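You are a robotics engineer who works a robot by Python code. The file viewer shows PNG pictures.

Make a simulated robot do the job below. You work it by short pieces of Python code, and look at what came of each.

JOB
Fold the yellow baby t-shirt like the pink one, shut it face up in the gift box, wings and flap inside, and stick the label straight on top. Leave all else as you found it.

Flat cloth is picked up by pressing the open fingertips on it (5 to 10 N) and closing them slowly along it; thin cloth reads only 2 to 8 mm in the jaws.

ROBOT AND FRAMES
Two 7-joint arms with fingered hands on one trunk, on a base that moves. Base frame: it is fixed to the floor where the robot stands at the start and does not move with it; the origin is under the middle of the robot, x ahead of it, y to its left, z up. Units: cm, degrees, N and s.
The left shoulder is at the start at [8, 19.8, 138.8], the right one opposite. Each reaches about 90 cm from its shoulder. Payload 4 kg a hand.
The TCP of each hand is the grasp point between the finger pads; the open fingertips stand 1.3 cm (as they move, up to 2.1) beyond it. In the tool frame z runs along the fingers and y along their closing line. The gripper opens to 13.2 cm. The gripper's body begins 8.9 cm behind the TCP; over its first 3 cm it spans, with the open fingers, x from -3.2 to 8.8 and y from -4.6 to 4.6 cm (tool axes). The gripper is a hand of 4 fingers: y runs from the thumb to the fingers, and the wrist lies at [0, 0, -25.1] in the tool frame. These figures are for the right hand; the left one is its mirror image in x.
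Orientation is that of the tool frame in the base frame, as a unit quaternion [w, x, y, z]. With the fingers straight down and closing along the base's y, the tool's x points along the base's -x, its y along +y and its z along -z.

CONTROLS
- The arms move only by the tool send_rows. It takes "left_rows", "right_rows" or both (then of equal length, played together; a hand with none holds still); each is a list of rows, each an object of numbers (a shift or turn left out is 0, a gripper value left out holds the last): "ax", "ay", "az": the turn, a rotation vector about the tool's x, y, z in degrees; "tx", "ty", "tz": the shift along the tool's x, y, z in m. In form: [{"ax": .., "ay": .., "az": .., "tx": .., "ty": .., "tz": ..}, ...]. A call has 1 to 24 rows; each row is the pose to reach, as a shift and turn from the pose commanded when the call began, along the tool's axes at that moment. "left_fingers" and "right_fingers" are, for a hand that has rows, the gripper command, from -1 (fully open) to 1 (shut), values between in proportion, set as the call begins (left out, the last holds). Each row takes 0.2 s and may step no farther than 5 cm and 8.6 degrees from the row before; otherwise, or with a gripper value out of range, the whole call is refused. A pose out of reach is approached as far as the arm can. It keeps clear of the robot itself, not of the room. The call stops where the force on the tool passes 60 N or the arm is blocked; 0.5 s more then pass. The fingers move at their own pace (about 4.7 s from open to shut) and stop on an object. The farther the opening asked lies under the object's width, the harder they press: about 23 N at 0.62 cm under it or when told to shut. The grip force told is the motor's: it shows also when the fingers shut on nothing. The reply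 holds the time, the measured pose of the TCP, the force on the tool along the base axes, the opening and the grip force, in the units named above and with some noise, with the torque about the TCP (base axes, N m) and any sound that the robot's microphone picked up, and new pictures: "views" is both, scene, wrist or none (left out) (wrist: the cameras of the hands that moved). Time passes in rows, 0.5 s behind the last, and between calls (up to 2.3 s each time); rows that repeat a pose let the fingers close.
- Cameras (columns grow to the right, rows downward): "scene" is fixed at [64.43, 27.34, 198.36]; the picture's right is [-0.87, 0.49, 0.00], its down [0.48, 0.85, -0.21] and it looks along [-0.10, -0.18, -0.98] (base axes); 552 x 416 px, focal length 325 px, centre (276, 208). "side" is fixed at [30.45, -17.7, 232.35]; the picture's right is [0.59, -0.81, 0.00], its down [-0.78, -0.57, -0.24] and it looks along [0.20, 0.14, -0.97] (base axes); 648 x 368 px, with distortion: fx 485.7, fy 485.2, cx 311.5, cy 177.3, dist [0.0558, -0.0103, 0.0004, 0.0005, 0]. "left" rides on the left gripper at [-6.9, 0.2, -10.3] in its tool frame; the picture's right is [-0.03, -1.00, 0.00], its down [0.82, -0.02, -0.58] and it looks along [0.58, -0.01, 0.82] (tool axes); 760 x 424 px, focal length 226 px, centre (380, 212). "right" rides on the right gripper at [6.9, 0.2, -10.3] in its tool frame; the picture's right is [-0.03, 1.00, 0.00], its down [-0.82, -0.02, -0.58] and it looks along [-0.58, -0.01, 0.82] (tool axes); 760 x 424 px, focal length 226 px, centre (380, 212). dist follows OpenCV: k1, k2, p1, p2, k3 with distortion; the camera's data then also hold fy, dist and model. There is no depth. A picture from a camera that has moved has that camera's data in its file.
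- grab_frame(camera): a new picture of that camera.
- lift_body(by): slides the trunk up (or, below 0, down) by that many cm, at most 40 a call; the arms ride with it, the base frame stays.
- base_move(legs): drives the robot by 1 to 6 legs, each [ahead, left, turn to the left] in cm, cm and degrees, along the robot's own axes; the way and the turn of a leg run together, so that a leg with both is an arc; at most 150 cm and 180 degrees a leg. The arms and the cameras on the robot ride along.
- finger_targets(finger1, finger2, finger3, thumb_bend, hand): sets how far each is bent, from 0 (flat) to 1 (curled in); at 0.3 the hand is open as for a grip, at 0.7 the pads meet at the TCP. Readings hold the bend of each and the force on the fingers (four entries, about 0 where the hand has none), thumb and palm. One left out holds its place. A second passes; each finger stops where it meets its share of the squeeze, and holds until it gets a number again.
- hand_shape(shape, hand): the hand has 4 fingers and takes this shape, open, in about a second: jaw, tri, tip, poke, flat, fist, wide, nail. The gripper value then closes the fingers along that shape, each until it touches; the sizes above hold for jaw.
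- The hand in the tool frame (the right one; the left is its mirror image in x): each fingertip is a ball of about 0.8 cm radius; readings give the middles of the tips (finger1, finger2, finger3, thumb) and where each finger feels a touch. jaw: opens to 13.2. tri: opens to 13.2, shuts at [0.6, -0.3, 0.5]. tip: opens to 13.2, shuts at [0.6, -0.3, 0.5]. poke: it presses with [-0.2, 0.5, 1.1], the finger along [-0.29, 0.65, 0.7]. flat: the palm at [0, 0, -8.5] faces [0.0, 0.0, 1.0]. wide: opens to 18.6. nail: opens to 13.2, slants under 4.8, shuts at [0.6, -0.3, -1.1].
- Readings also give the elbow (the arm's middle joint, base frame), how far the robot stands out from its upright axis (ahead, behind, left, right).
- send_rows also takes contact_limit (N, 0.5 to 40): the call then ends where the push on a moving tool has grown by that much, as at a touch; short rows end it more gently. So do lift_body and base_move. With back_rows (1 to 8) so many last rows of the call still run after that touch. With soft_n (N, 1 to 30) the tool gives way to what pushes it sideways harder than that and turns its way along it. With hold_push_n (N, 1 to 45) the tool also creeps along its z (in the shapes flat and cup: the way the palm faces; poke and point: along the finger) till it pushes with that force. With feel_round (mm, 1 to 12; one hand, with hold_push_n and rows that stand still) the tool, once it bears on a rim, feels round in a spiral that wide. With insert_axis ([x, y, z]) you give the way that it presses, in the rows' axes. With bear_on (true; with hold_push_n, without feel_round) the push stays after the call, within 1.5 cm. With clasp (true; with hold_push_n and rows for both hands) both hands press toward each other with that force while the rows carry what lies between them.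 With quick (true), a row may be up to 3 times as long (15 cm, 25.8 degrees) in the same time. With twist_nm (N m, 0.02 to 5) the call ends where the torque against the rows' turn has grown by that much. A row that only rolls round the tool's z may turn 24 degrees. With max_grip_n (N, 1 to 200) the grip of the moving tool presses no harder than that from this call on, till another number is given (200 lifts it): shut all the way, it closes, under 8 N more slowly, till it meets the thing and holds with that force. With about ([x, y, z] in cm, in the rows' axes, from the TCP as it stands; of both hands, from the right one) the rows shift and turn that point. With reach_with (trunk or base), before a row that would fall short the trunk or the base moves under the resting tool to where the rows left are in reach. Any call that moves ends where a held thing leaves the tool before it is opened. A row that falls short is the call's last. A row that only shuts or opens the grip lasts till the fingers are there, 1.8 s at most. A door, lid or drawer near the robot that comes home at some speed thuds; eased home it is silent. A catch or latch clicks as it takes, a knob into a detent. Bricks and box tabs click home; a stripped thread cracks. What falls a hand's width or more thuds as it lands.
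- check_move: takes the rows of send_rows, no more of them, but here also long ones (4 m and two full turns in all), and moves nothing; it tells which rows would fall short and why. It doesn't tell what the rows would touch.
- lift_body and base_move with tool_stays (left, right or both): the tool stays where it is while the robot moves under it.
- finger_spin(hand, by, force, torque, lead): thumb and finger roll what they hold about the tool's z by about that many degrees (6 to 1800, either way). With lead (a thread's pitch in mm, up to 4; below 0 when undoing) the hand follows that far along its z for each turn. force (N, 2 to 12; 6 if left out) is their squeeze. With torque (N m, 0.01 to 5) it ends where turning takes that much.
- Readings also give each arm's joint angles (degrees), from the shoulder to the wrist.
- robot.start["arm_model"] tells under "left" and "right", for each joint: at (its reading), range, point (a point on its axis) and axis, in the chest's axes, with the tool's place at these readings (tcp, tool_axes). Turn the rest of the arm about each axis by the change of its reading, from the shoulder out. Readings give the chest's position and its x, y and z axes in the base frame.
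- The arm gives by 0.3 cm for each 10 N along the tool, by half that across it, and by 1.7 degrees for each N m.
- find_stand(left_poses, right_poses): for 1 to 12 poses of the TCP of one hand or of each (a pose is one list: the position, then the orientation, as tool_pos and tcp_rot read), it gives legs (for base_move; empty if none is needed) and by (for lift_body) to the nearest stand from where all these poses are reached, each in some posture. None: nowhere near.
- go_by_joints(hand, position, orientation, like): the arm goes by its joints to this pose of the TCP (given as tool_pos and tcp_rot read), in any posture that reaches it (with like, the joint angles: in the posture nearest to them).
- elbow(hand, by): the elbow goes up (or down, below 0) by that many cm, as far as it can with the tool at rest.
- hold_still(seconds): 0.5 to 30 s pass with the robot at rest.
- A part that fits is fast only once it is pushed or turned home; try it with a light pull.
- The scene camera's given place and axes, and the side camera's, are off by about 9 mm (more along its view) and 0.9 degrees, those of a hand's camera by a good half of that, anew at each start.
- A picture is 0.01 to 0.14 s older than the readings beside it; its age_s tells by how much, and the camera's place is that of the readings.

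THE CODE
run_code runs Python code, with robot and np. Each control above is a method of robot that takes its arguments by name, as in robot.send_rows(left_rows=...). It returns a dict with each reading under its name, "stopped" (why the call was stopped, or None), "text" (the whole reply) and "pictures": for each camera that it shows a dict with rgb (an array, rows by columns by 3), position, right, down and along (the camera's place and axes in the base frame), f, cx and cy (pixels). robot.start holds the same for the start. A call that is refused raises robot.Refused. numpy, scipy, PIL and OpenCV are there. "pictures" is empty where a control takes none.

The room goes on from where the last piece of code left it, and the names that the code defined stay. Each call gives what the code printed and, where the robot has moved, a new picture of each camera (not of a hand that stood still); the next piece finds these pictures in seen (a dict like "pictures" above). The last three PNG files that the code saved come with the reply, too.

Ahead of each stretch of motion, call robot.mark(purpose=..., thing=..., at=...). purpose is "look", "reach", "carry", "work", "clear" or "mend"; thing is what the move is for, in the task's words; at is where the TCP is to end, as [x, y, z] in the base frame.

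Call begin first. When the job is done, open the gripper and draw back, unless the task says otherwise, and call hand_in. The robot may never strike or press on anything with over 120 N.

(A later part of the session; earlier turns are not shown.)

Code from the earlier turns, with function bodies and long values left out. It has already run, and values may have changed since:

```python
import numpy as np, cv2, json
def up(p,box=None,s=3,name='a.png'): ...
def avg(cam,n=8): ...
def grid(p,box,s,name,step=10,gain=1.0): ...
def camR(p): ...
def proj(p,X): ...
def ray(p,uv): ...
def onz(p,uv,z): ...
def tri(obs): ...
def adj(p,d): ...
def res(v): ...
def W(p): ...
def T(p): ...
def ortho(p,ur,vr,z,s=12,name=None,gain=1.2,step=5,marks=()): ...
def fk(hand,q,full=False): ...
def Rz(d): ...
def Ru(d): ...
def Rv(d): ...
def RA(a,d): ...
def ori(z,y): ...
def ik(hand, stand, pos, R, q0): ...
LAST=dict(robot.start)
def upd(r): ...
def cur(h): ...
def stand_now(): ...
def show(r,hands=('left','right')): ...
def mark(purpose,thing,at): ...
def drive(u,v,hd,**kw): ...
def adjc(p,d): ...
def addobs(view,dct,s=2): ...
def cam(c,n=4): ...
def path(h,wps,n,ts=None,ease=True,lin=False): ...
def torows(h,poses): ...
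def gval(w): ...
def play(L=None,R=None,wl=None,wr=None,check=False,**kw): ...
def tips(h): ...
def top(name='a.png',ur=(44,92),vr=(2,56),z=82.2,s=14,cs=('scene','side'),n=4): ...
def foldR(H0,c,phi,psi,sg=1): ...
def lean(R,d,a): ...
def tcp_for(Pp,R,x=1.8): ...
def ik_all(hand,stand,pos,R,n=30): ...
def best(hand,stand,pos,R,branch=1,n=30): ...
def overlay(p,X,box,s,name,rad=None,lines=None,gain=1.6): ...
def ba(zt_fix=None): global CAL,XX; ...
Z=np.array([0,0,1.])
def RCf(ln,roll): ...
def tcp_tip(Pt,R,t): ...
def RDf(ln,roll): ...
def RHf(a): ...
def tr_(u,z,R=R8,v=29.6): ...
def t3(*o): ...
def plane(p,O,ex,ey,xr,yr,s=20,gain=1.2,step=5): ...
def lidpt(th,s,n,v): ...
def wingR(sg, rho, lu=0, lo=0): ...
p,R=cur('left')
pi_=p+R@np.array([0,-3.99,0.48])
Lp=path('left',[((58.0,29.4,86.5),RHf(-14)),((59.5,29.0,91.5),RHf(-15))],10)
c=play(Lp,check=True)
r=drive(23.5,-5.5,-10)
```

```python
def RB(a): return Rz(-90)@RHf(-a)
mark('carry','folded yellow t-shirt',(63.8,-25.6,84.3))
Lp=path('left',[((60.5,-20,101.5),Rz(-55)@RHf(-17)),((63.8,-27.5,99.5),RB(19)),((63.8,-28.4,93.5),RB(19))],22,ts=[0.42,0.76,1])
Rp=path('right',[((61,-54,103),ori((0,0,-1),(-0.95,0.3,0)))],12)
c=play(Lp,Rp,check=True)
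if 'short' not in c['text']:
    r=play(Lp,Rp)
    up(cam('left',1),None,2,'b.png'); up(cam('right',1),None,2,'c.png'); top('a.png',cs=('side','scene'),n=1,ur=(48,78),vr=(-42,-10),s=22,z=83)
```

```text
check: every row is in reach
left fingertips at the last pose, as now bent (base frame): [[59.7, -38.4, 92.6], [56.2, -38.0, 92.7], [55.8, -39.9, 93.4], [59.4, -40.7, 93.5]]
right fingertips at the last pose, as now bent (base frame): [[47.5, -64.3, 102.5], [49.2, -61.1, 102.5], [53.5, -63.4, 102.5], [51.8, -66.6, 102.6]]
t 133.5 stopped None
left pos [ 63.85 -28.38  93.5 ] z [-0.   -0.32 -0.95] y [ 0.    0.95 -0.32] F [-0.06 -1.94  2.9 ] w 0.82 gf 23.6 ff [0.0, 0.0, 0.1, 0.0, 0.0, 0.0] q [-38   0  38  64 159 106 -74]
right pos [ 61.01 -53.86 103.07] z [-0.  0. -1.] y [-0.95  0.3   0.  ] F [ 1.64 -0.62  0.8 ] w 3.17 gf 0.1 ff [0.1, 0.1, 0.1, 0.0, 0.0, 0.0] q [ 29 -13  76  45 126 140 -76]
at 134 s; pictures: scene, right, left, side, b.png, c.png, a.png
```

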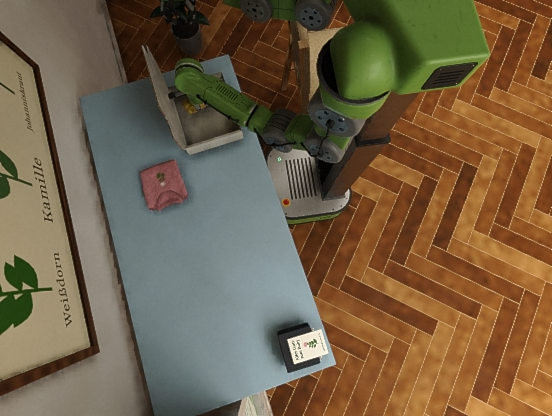

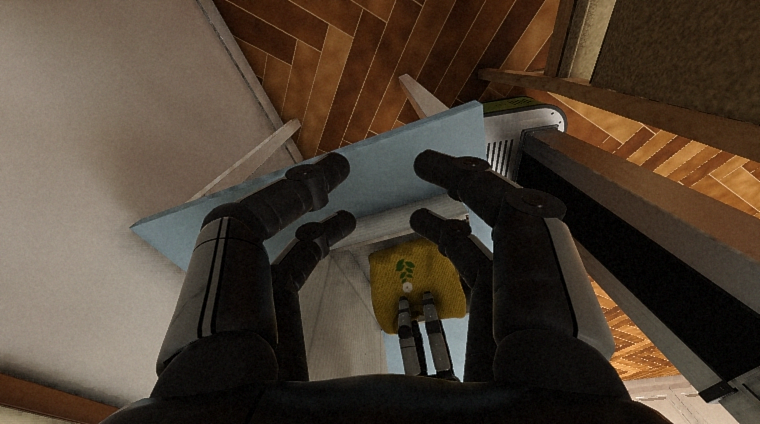

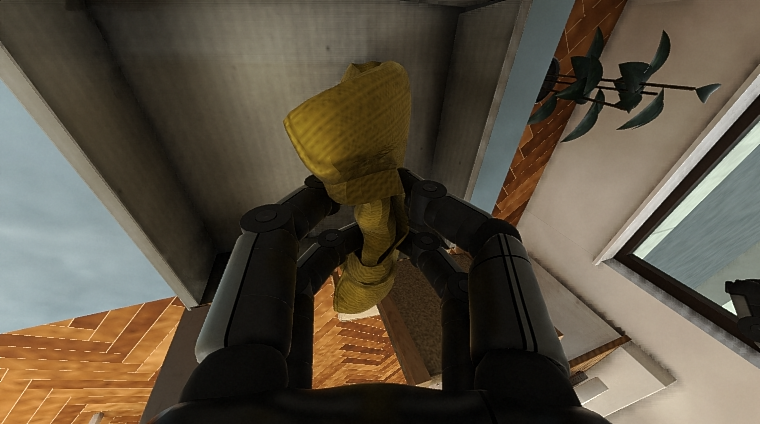

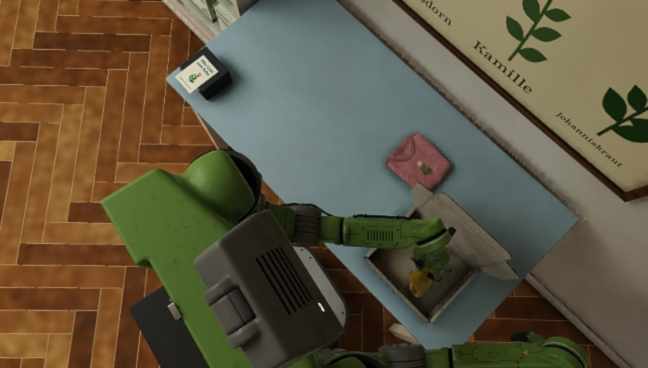

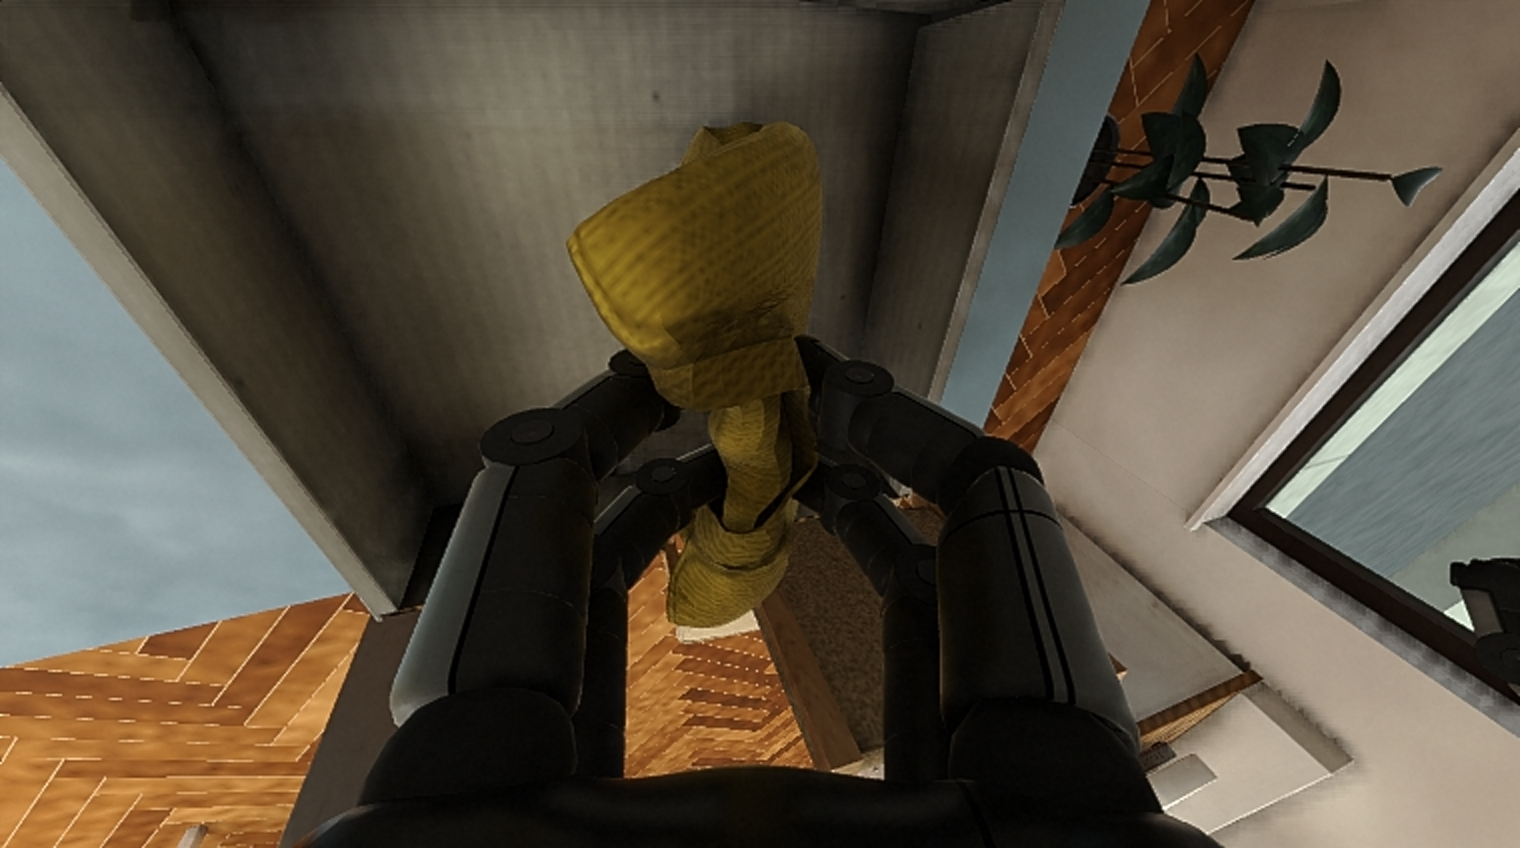

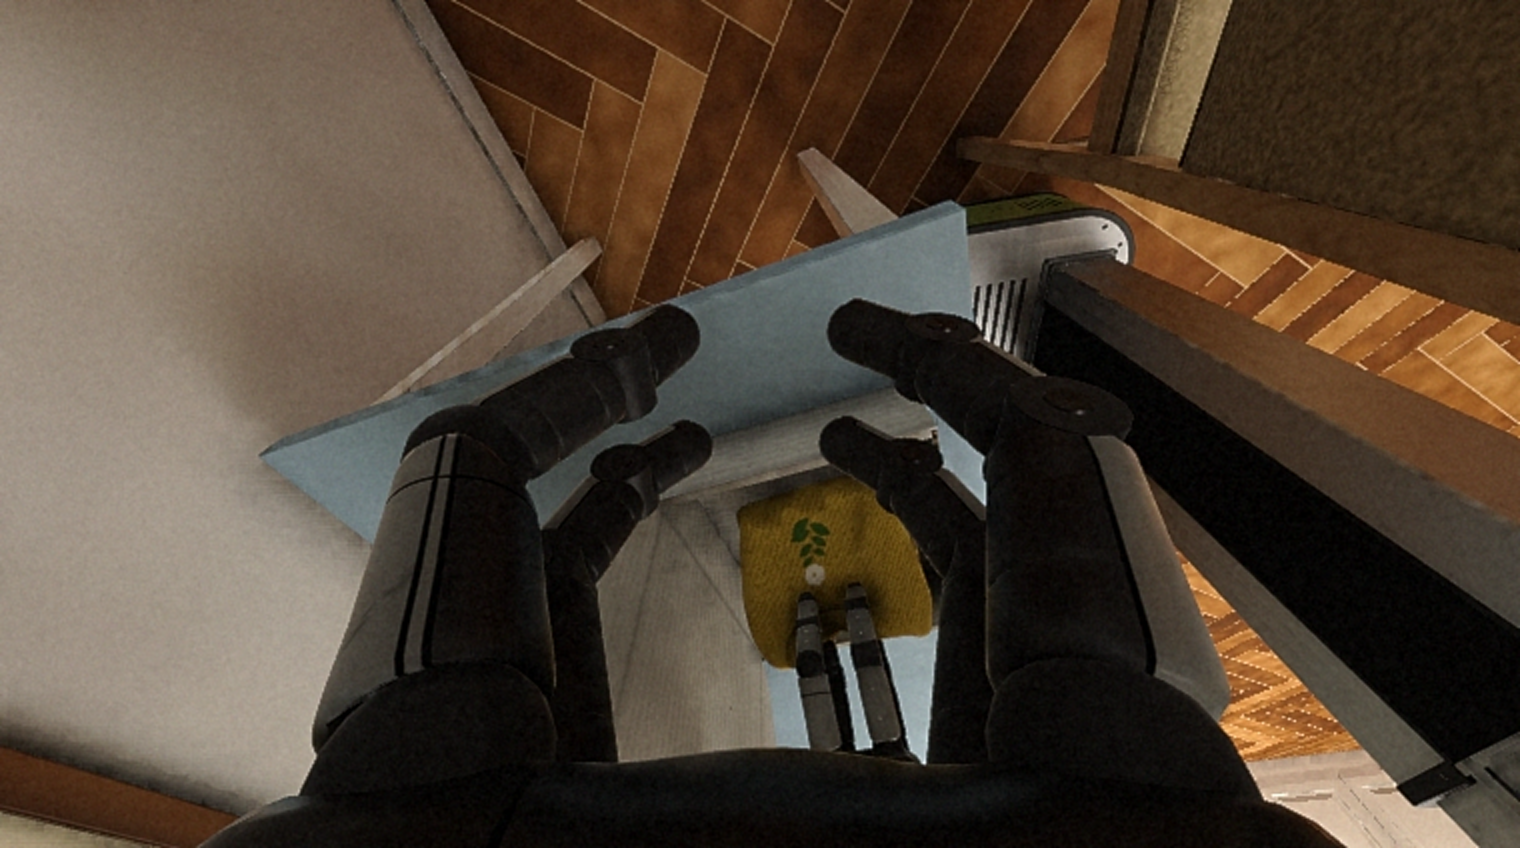

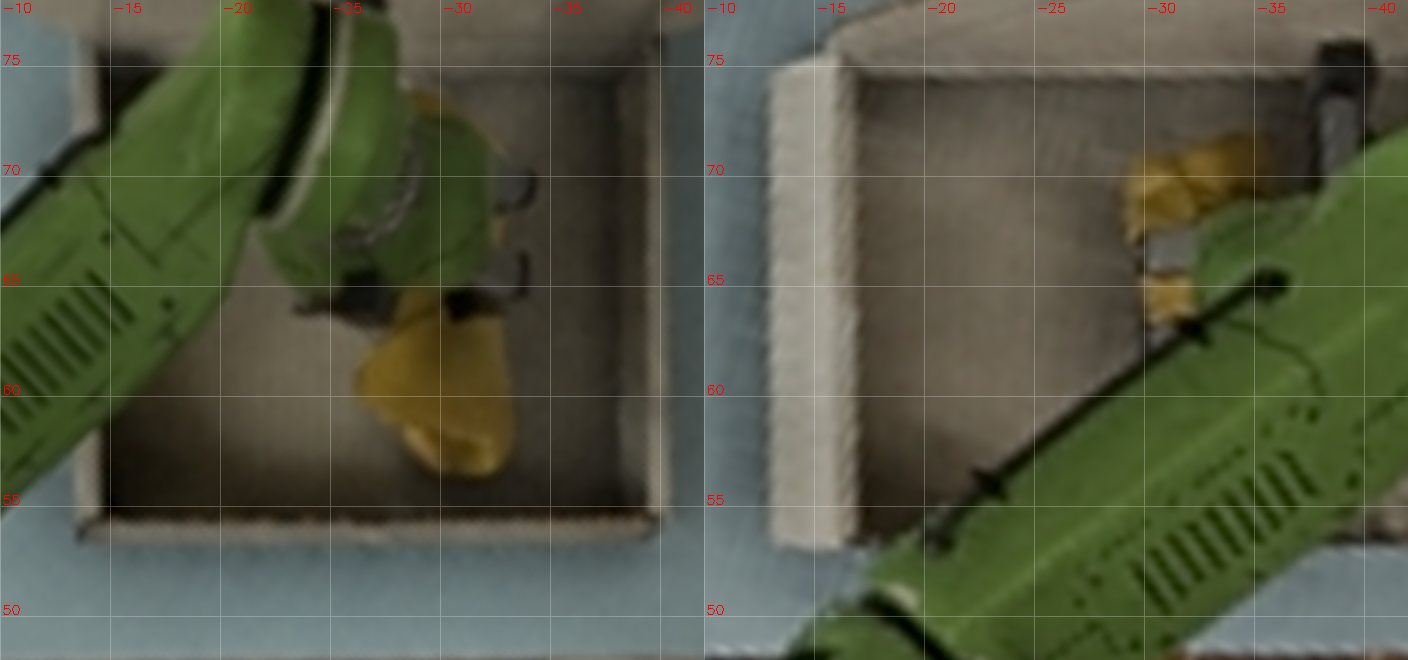

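```python
print(cur('left')[0],LAST['time_s'])
Lp=path('left',[((63.8,-30.0,92.0),RB(19)),((63.8,-27.7,88.4),RB(16)),((63.8,-25.7,85.0),RB(12.5))],14,ts=[0.25,0.62,1])
Lp+=[(np.array([63.8,-25.6,z]),RB(12.5)) for z in (84.7,84.5,84.35)]
c=play(Lp,check=True)
if 'short' not in c['text']:
    r=play(Lp,contact_limit=8)
    print(tips('left'))
    up(cam('left',1),None,2,'b.png'); top('a.png',cs=('side','scene'),n=1,ur=(48,78),vr=(-42,-10),s=22,z=83)
```

```text
[ 63.85 -28.38  93.5 ] 133.5
check: every row is in reach
left fingertips at the last pose, as now bent (base frame): [[60.2, -35.6, 83.6], [56.6, -35.2, 83.6], [56.3, -37.2, 84.1], [60.0, -37.9, 84.2]]
t 138.7 stopped None
left pos [ 63.87 -25.63  84.56] z [ 0.   -0.23 -0.97] y [-0.    0.97 -0.23] F [-1.56 -1.5   7.7 ] w 0.85 gf 23.1 ff [0.1, 0.0, 0.0, 0.0, 0.0, 0.0] q [-38   4  28  57 160  94 -71]
[[ 65.76 -24.52  83.76]
 [ 62.04 -24.65  83.83]
 [ 62.11 -26.66  84.2 ]
 [ 65.87 -26.69  84.4 ]]
at 139 s; pictures: scene, left, side, b.png, a.png
```

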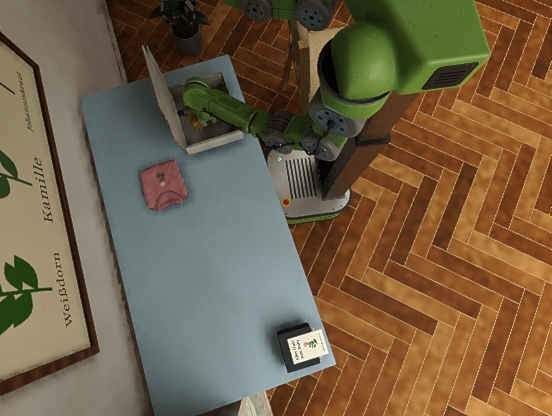

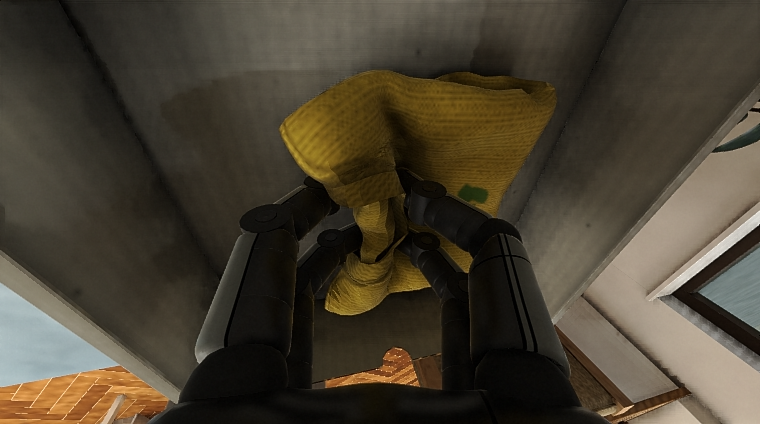

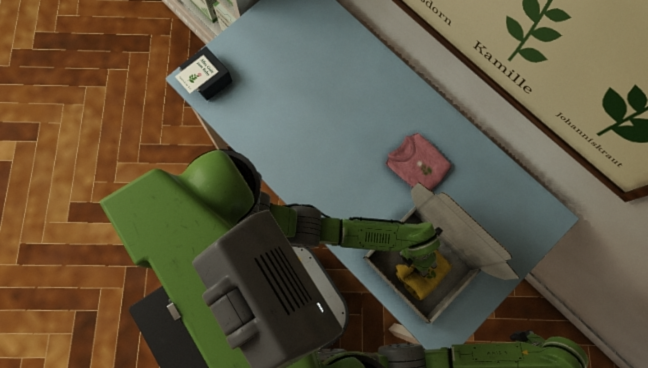

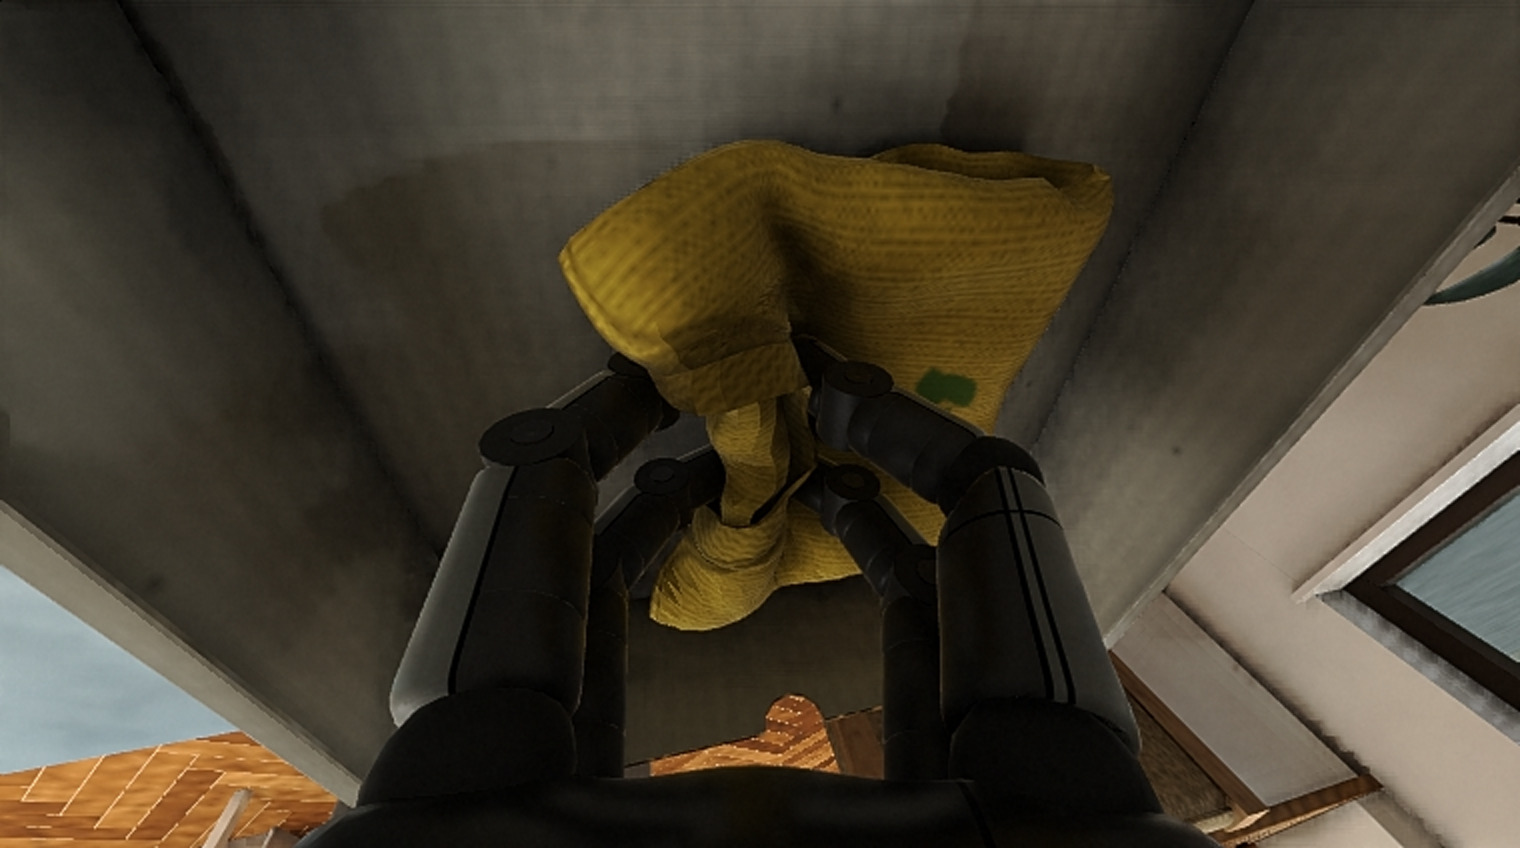

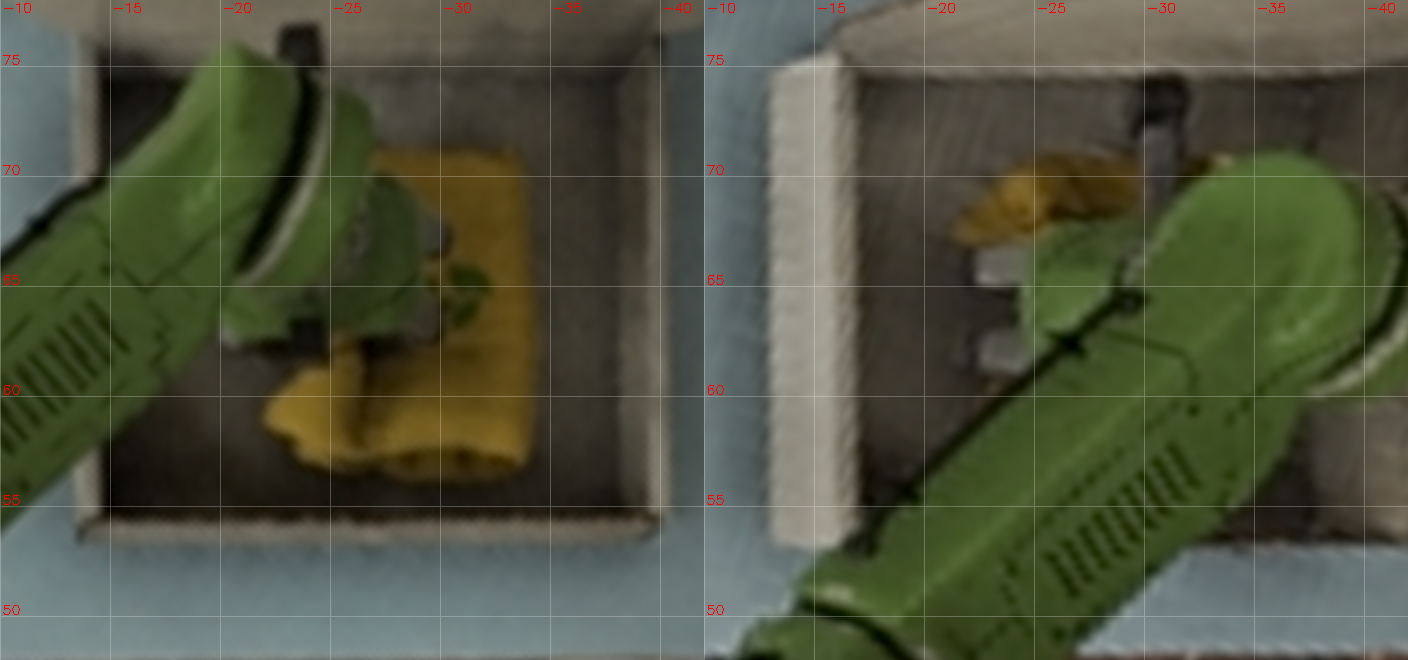

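```python
import inspect
print(cur('left'), tips('left'))
ps=cam('scene',4); pd=cam('side',4); pl=cam('left',4)
from PIL import Image
Image.fromarray(ps['rgb'].astype(np.uint8)).resize((1104,832),Image.LANCZOS).save('a_scene.png')
Image.fromarray(pd['rgb'].astype(np.uint8)).resize((1296,736),Image.LANCZOS).save('a_side.png')
Image.fromarray(pl['rgb'].astype(np.uint8)).resize((1520,848),Image.LANCZOS).save('a_left.png')
```

```text
(array([ 63.87, -25.63,  84.56]), array([[-1.  , -0.  ,  0.  ],
       [-0.  ,  0.97, -0.23],
       [-0.  , -0.23, -0.97]])) [[ 65.76 -24.52  83.76]
 [ 62.04 -24.65  83.83]
 [ 62.11 -26.66  84.2 ]
 [ 65.87 -26.69  84.4 ]]
at 139 s; pictures: a_scene.png, a_side.png, a_left.png
```

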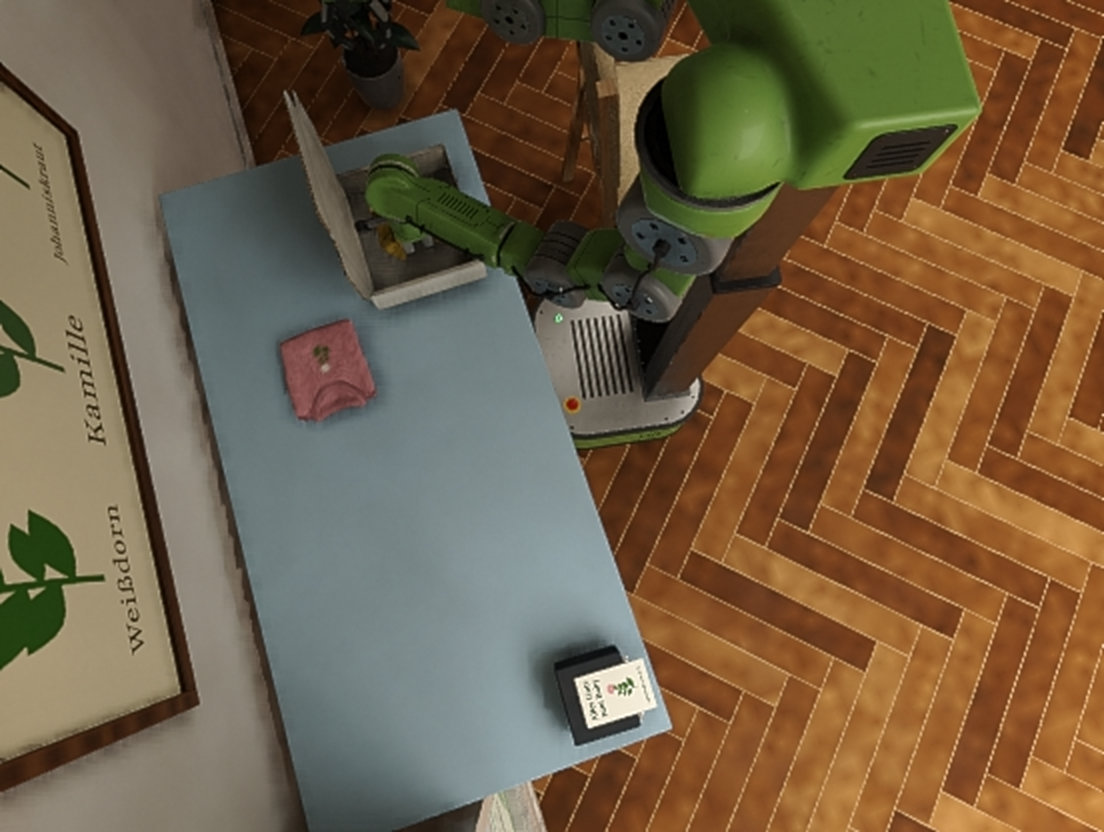

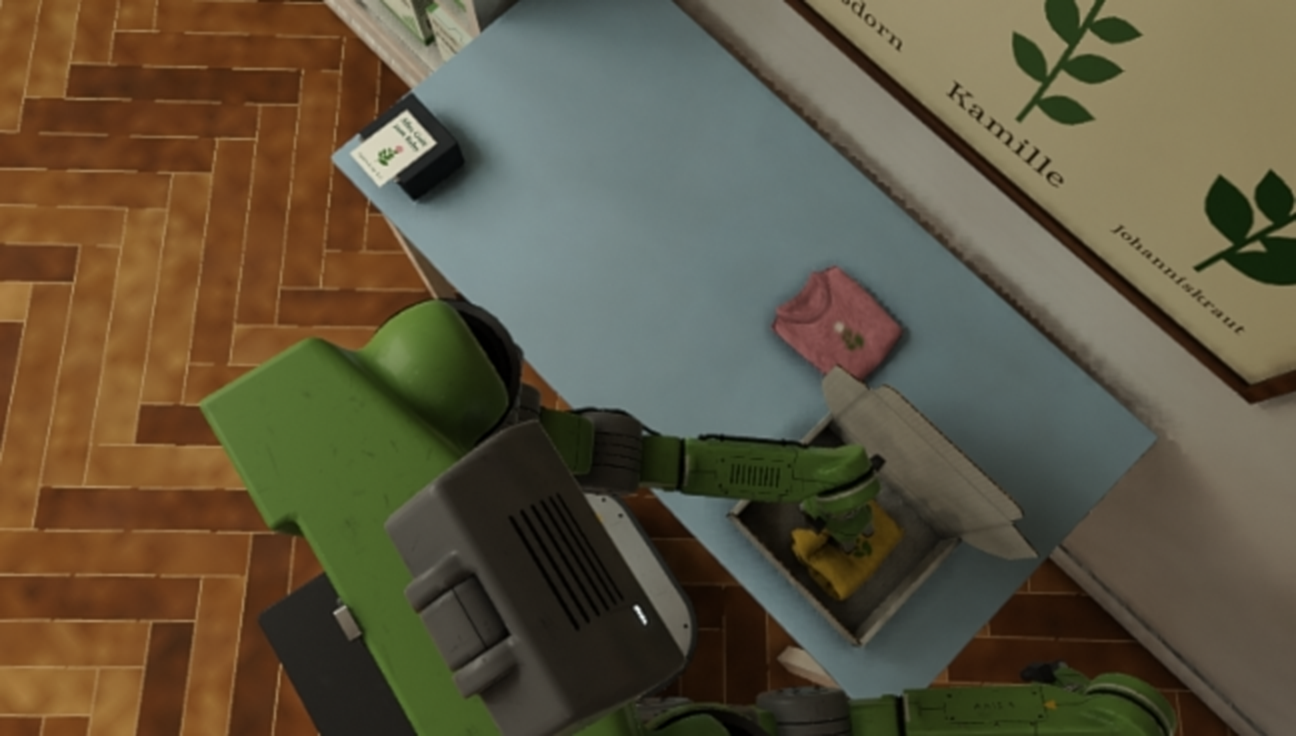

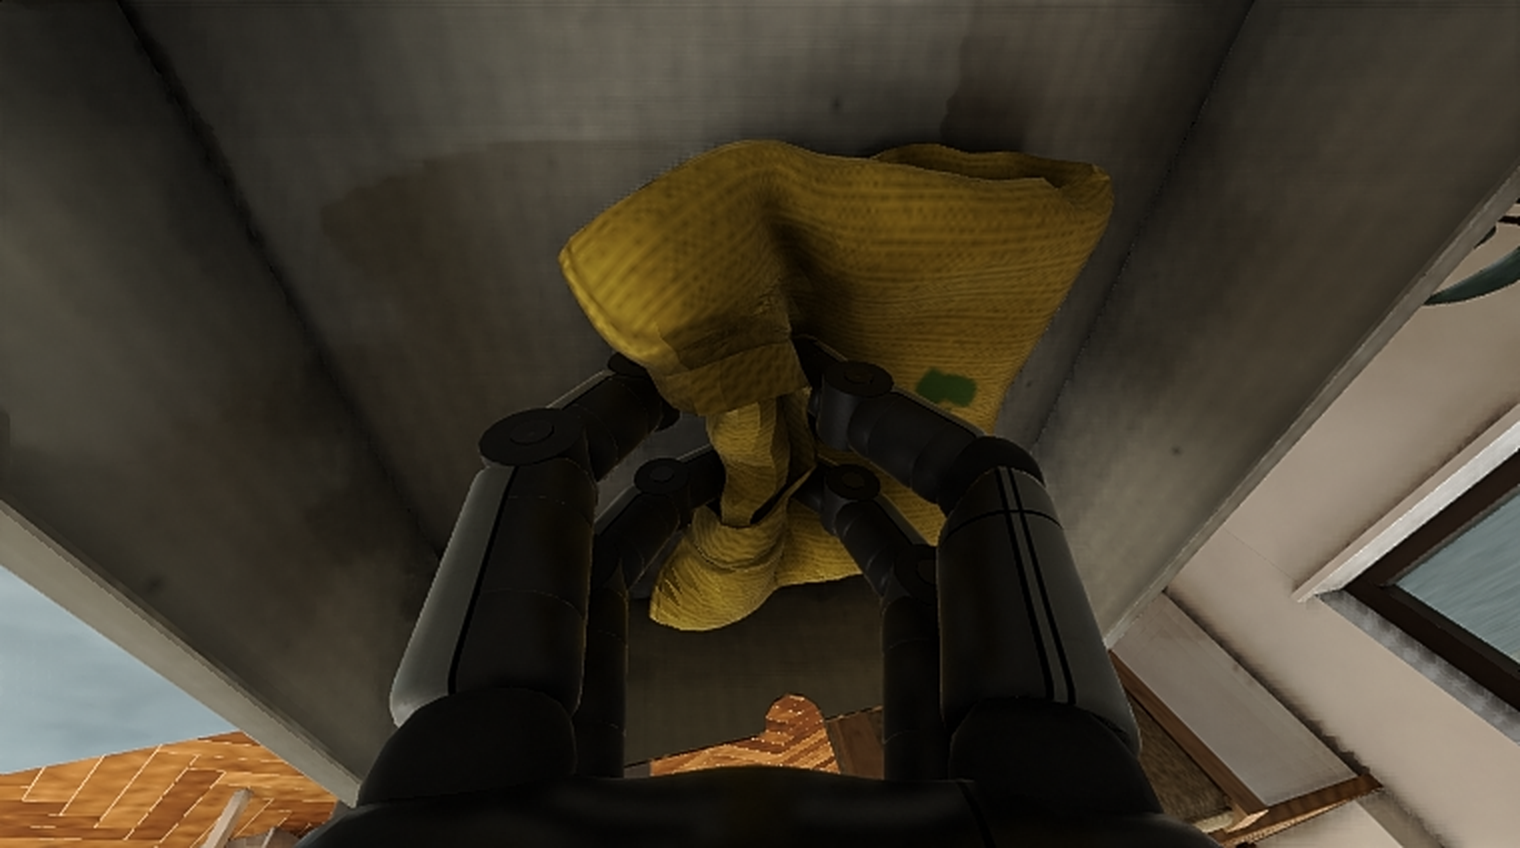

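```python
p0,R0=cur('left')
end=np.array([63.87,-22.85,84.6])
mark('clear','yellow t-shirt',end)
# keep the inner tips in place, outer tips at a constant height
rows=[(p0+np.array([0,0,0.1]),R0)]*3
for k in range(1,11):
    w=0.85+(6.3-0.85)*k/10; hy=w/2+0.8
    a=np.degrees(np.arcsin(min(0.27/hy,np.sin(np.radians(12.5)))))
    R=RB(a)
    p=tcp_tip((63.87,-26.7,84.4),R,(0,-hy,0.47))
    rows.append((p,R))
print([np.round(r[0],2) for r in rows[-3:]])
c=play(L=rows,check=True)
if 'short' not in c['text']:
    r=play(L=rows,wl=6.3)
    print(tips('left'))
    pl=cam('left',3); up(pl,None,2,'a_left.png')
```

```text
[array([ 63.87, -23.27,  84.6 ]), array([ 63.87, -23.  ,  84.6 ]), array([ 63.87, -22.73,  84.6 ])]
check: every row is in reach
left fingertips at the last pose, as now bent (base frame): [[60.8, -32.7, 83.9], [57.2, -32.2, 83.9], [56.8, -34.2, 84.0], [60.6, -35.0, 84.1]]
t 142.4 stopped None
left pos [ 63.83 -22.78  84.55] z [ 0.   -0.07 -1.  ] y [ 0.    1.   -0.07] F [-0.42 -2.21  5.6 ] w 2.5 gf 0.3 ff [0.0, 0.1, 0.1, 0.0, 0.1, 0.0] q [-39   4  30  54 150 103 -73]
[[ 65.71 -21.15  83.84]
 [ 62.04 -21.22  83.96]
 [ 62.02 -24.71  84.21]
 [ 65.63 -25.05  84.27]]
at 143 s; pictures: scene, left, side, a_left.png
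```

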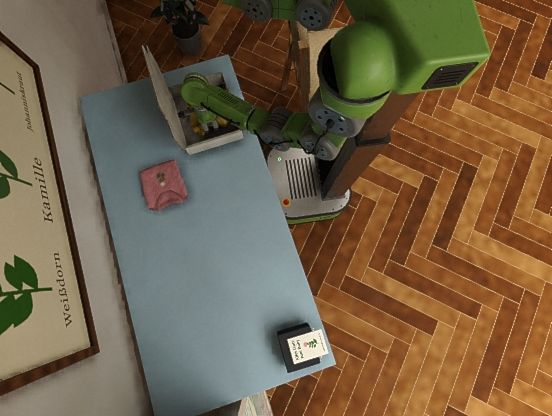

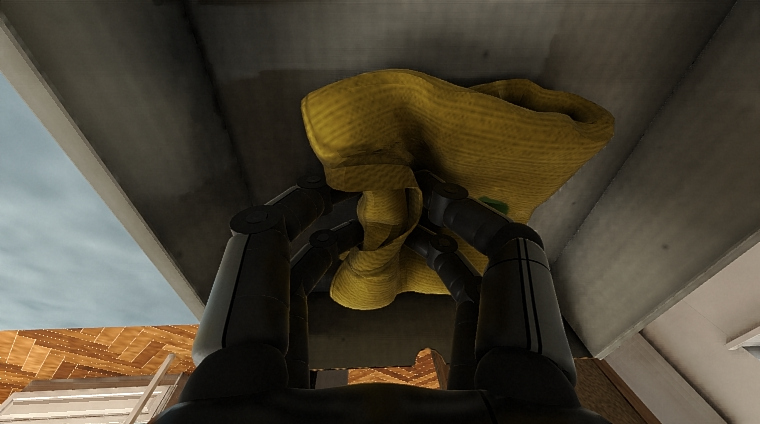

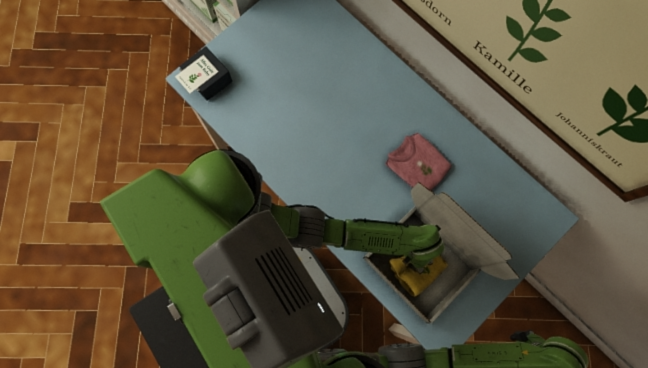

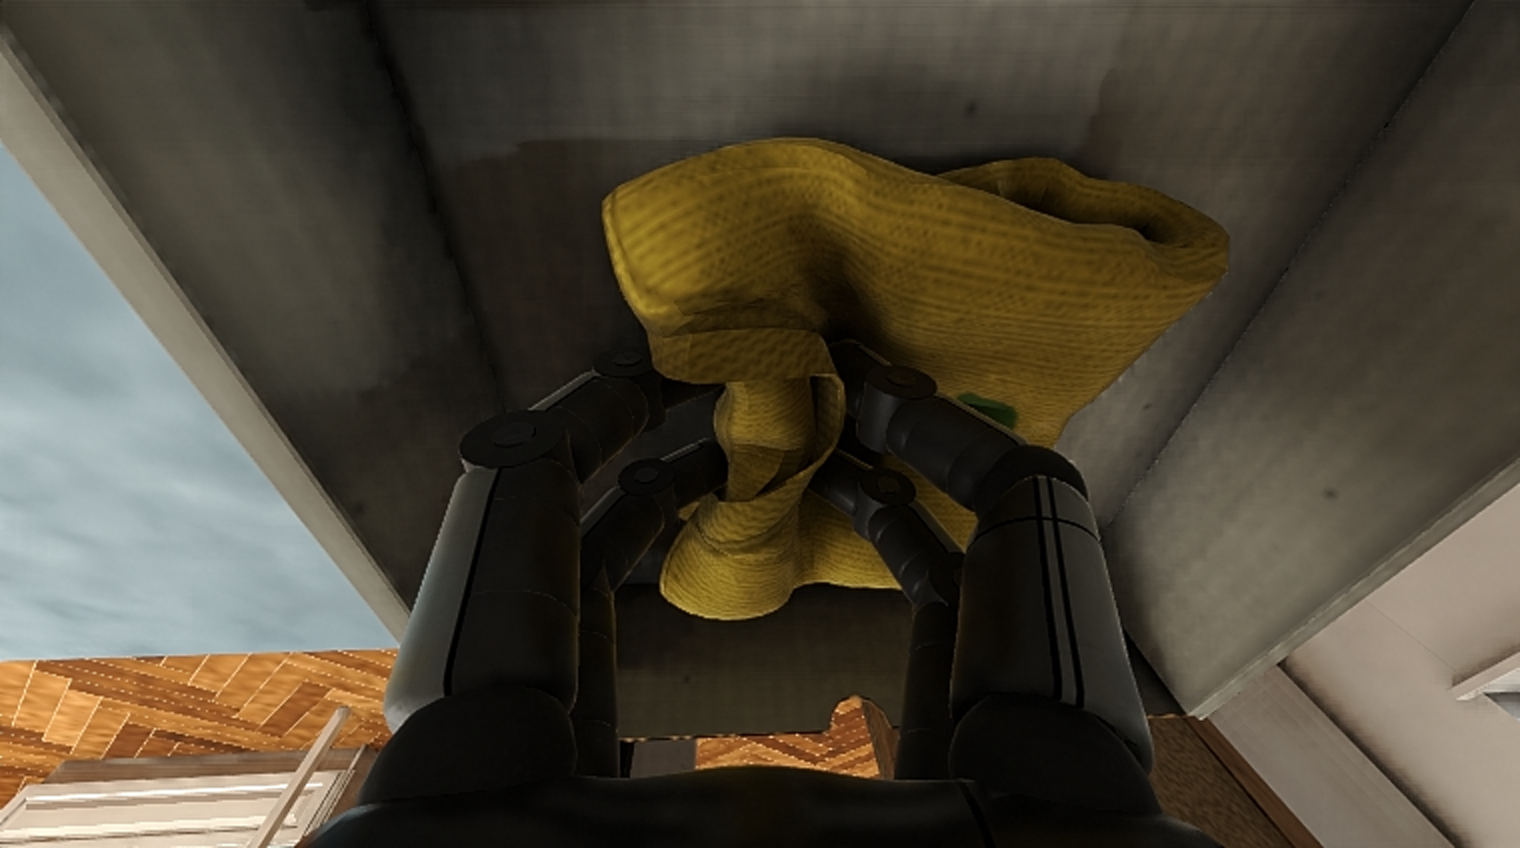

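```python
g=robot.grab_frame('left'); print({k:v for k,v in g.items() if k not in('pictures','text')}); print(g['text'][:1500])
print(r['text'])
pl=cam('left',3); up(pl,None,2,'a_left.png')
```

```text
Traceback (most recent call last):
  File "code59", line 1, in <module>
    g=robot.grab_frame('left'); print({k:v for k,v in g.items() if k not in('pictures','text')}); print(g['text'][:1500])
TypeError: Robot.__getattr__.<locals>.call() takes 0 positional arguments but 1 was given
at 143 s; pictures: none, as the robot has not moved
```

```python
g=robot.grab_frame(camera='left'); print(g['text'][:1500])
print(r['text'])
pl=cam('left',3); up(pl,None,2,'a_left.png')
```

```text
taken
time_s: 142.4
left_tool_pos: [58.79, -33.72, 84.55]
left_tcp_rot: [-0.002, 0.09, 0.995, -0.033]
left_contact_force: [-0.8, -2.1, 5.6]
left_wrist_torque: [0.22, -0.08, -0.03]
left_gripper_width: 2.5
left_gripper_force: 0.3
left_shape: jaw
left_bend: [0.65, 0.65, 0.63, 0.62]
left_finger forces: [0.0, 0.1, 0.1, 0.0, 0.1, 0.0]
left_fingertips: [[-1.87, 1.67, 0.6], [1.8, 1.59, 0.48], [1.81, -1.91, 0.46], [-1.8, -2.25, 0.43]]
left_joint angles: [-38.8, 4.2, 30.5, 53.7, 150.2, 103.1, -73.4]
left_elbow: [43.4, -5.7, 114.2]
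right_tool_pos: [50.5, -63.79, 103.09]
right_tcp_rot: [0.0, -0.517, 0.856, 0.001]
right_contact_force: [1.4, -0.9, 0.8]
right_wrist_torque: [0.13, 0.24, 0.04]
right_gripper_width: 3.17
right_gripper_force: 0.1
right_shape: jaw
right_bend: [0.6, 0.6, 0.6, 0.6]
right_finger forces: [0.0, 0.0, 0.0, 0.1, 0.0, 0.0]
right_fingertips: [[1.84, 2.52, 0.59], [-1.8, 2.46, 0.61], [-1.84, -2.43, 0.64], [1.9, -2.44, 0.49]]
right_joint angles: [29.1, -13.0, 76.3, 45.3, 126.4, 139.7, -75.5]
right_elbow: [30.9, -40.7, 122.0]
left joints allow a turn about the tool's z of: [100.0, -240.0]
trunk travel left (down, up): [-83.4, 0.6]
robot x, y, heading: [21.93, -9.59, -20.7]
stands out: [52.0, 28.0, 29.0, 50.0]
chest position: [22.12, -9.91, 142.65]
chest axes: [[0.937, -0.3494, -0.0016], [0.3494, 0.937, 0.0013], [0.0011, -0.0018, 1.0]]
at 147 s; pictures: a_left.png
```

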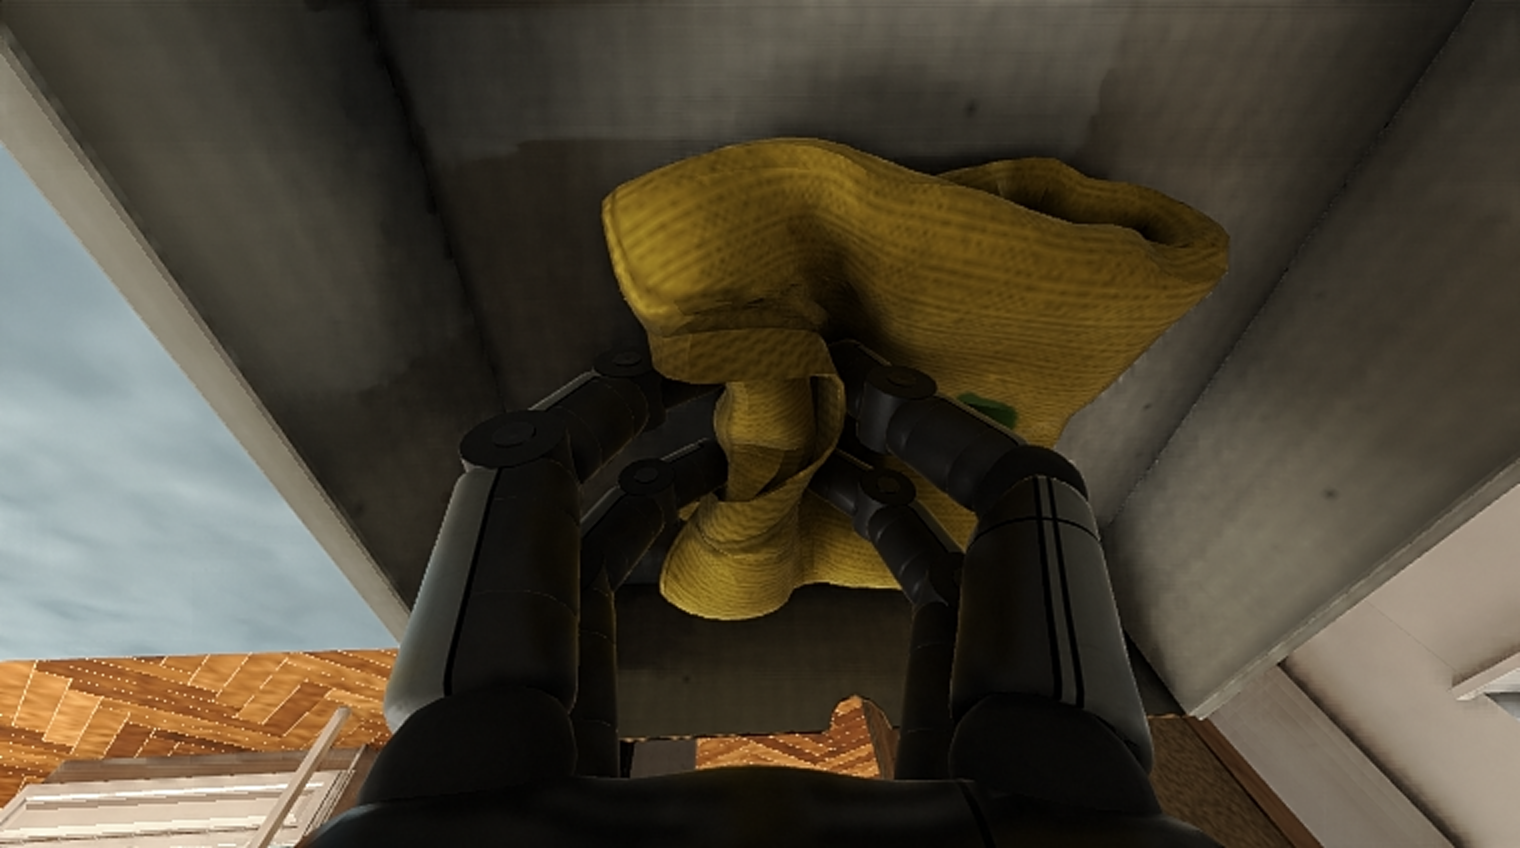

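```python
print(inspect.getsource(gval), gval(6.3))
pd=cam('side',6); ps=cam('scene',6)
o=[ortho(p,(50,80),(-42,-10),83.5,22,gain=1.7) for p in(pd,ps)]
Image.fromarray(np.hstack(o)).save('a.png')
ortho(pl,(52,76),(-40,-12),83.0,35,'b.png',gain=1.6,marks=tips('left'))
```

```text
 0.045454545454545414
at 148 s; pictures: a.png, b.png
```

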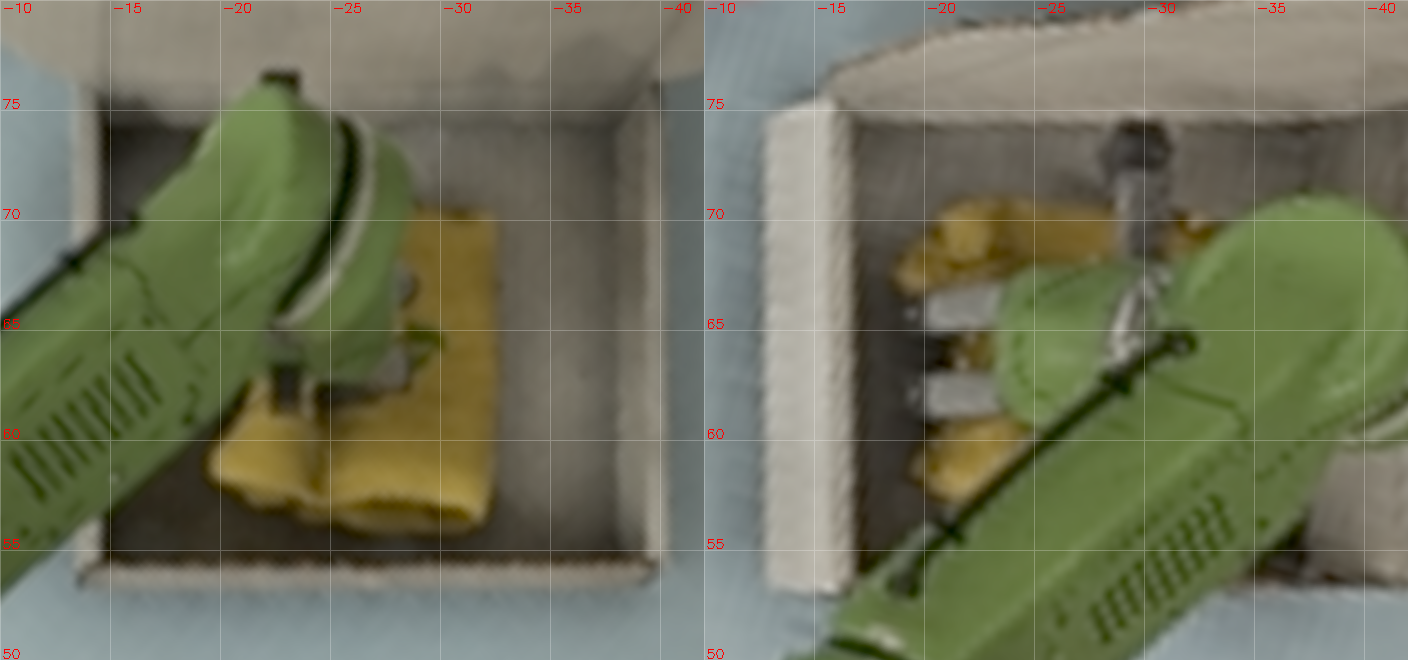

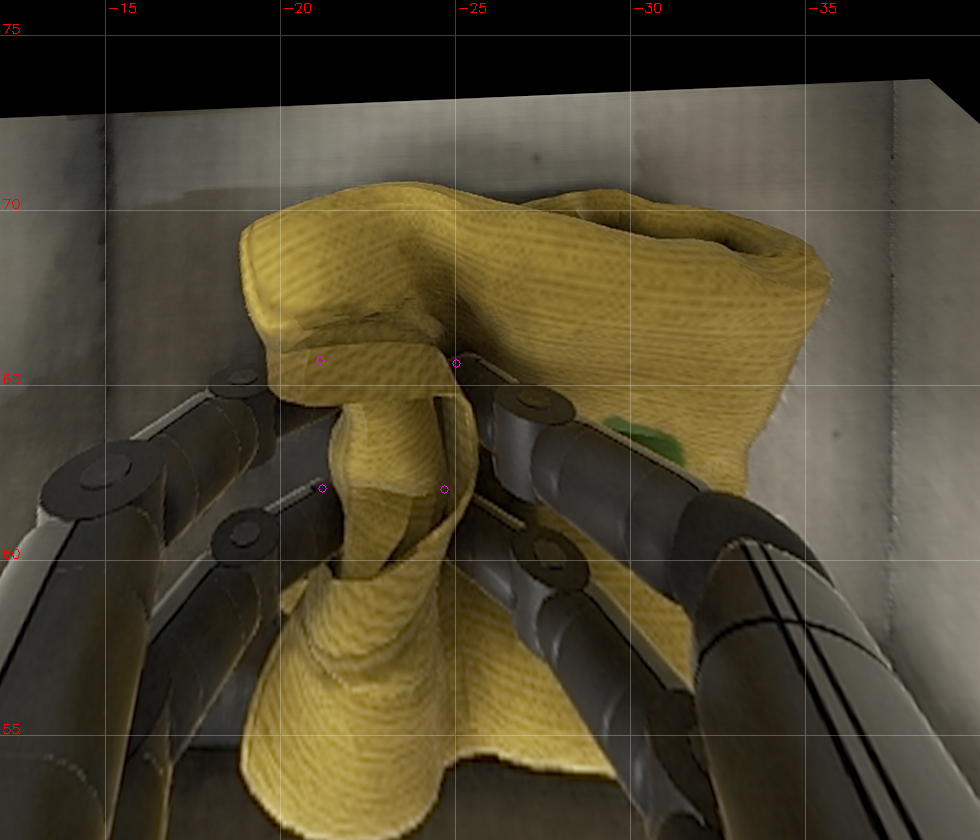

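```python
p0,R0=cur('left')
end=np.array([63.85,-22.3,p0[2]+0.2])
mark('clear','yellow t-shirt',end)
rows=[(p0+np.array([0,0,0.2]),R0)]*2+[(p0+(end-p0)*np.array([1,k/8,1]),RB(3.5)) for k in range(1,9)]
c=play(L=rows,check=True)
if 'short' not in c['text']:
    r=play(L=rows,wl=6.7)
    print(tips('left'))
    pl=cam('left',3); up(pl,None,2,'a_left.png')
```

```text
check: every row is in reach
left fingertips at the last pose, as now bent (base frame): [[60.9, -31.8, 84.0], [57.4, -31.2, 84.0], [56.7, -34.8, 84.2], [60.2, -35.6, 84.3]]
t 150.1 stopped None
left pos [ 63.79 -22.28  84.64] z [ 0.   -0.06 -1.  ] y [ 0.    1.   -0.06] F [ 0.14 -1.91  3.3 ] w 3.55 gf 0.8 ff [0.0, 0.0, 0.0, 0.0, 0.0, 0.0] q [-38   3  31  54 150 104 -74]
[[ 65.6  -20.12  84.  ]
 [ 62.06 -20.11  83.94]
 [ 61.97 -24.82  84.29]
 [ 65.55 -24.92  84.4 ]]
at 150 s; pictures: scene, left, side, a_left.png
```

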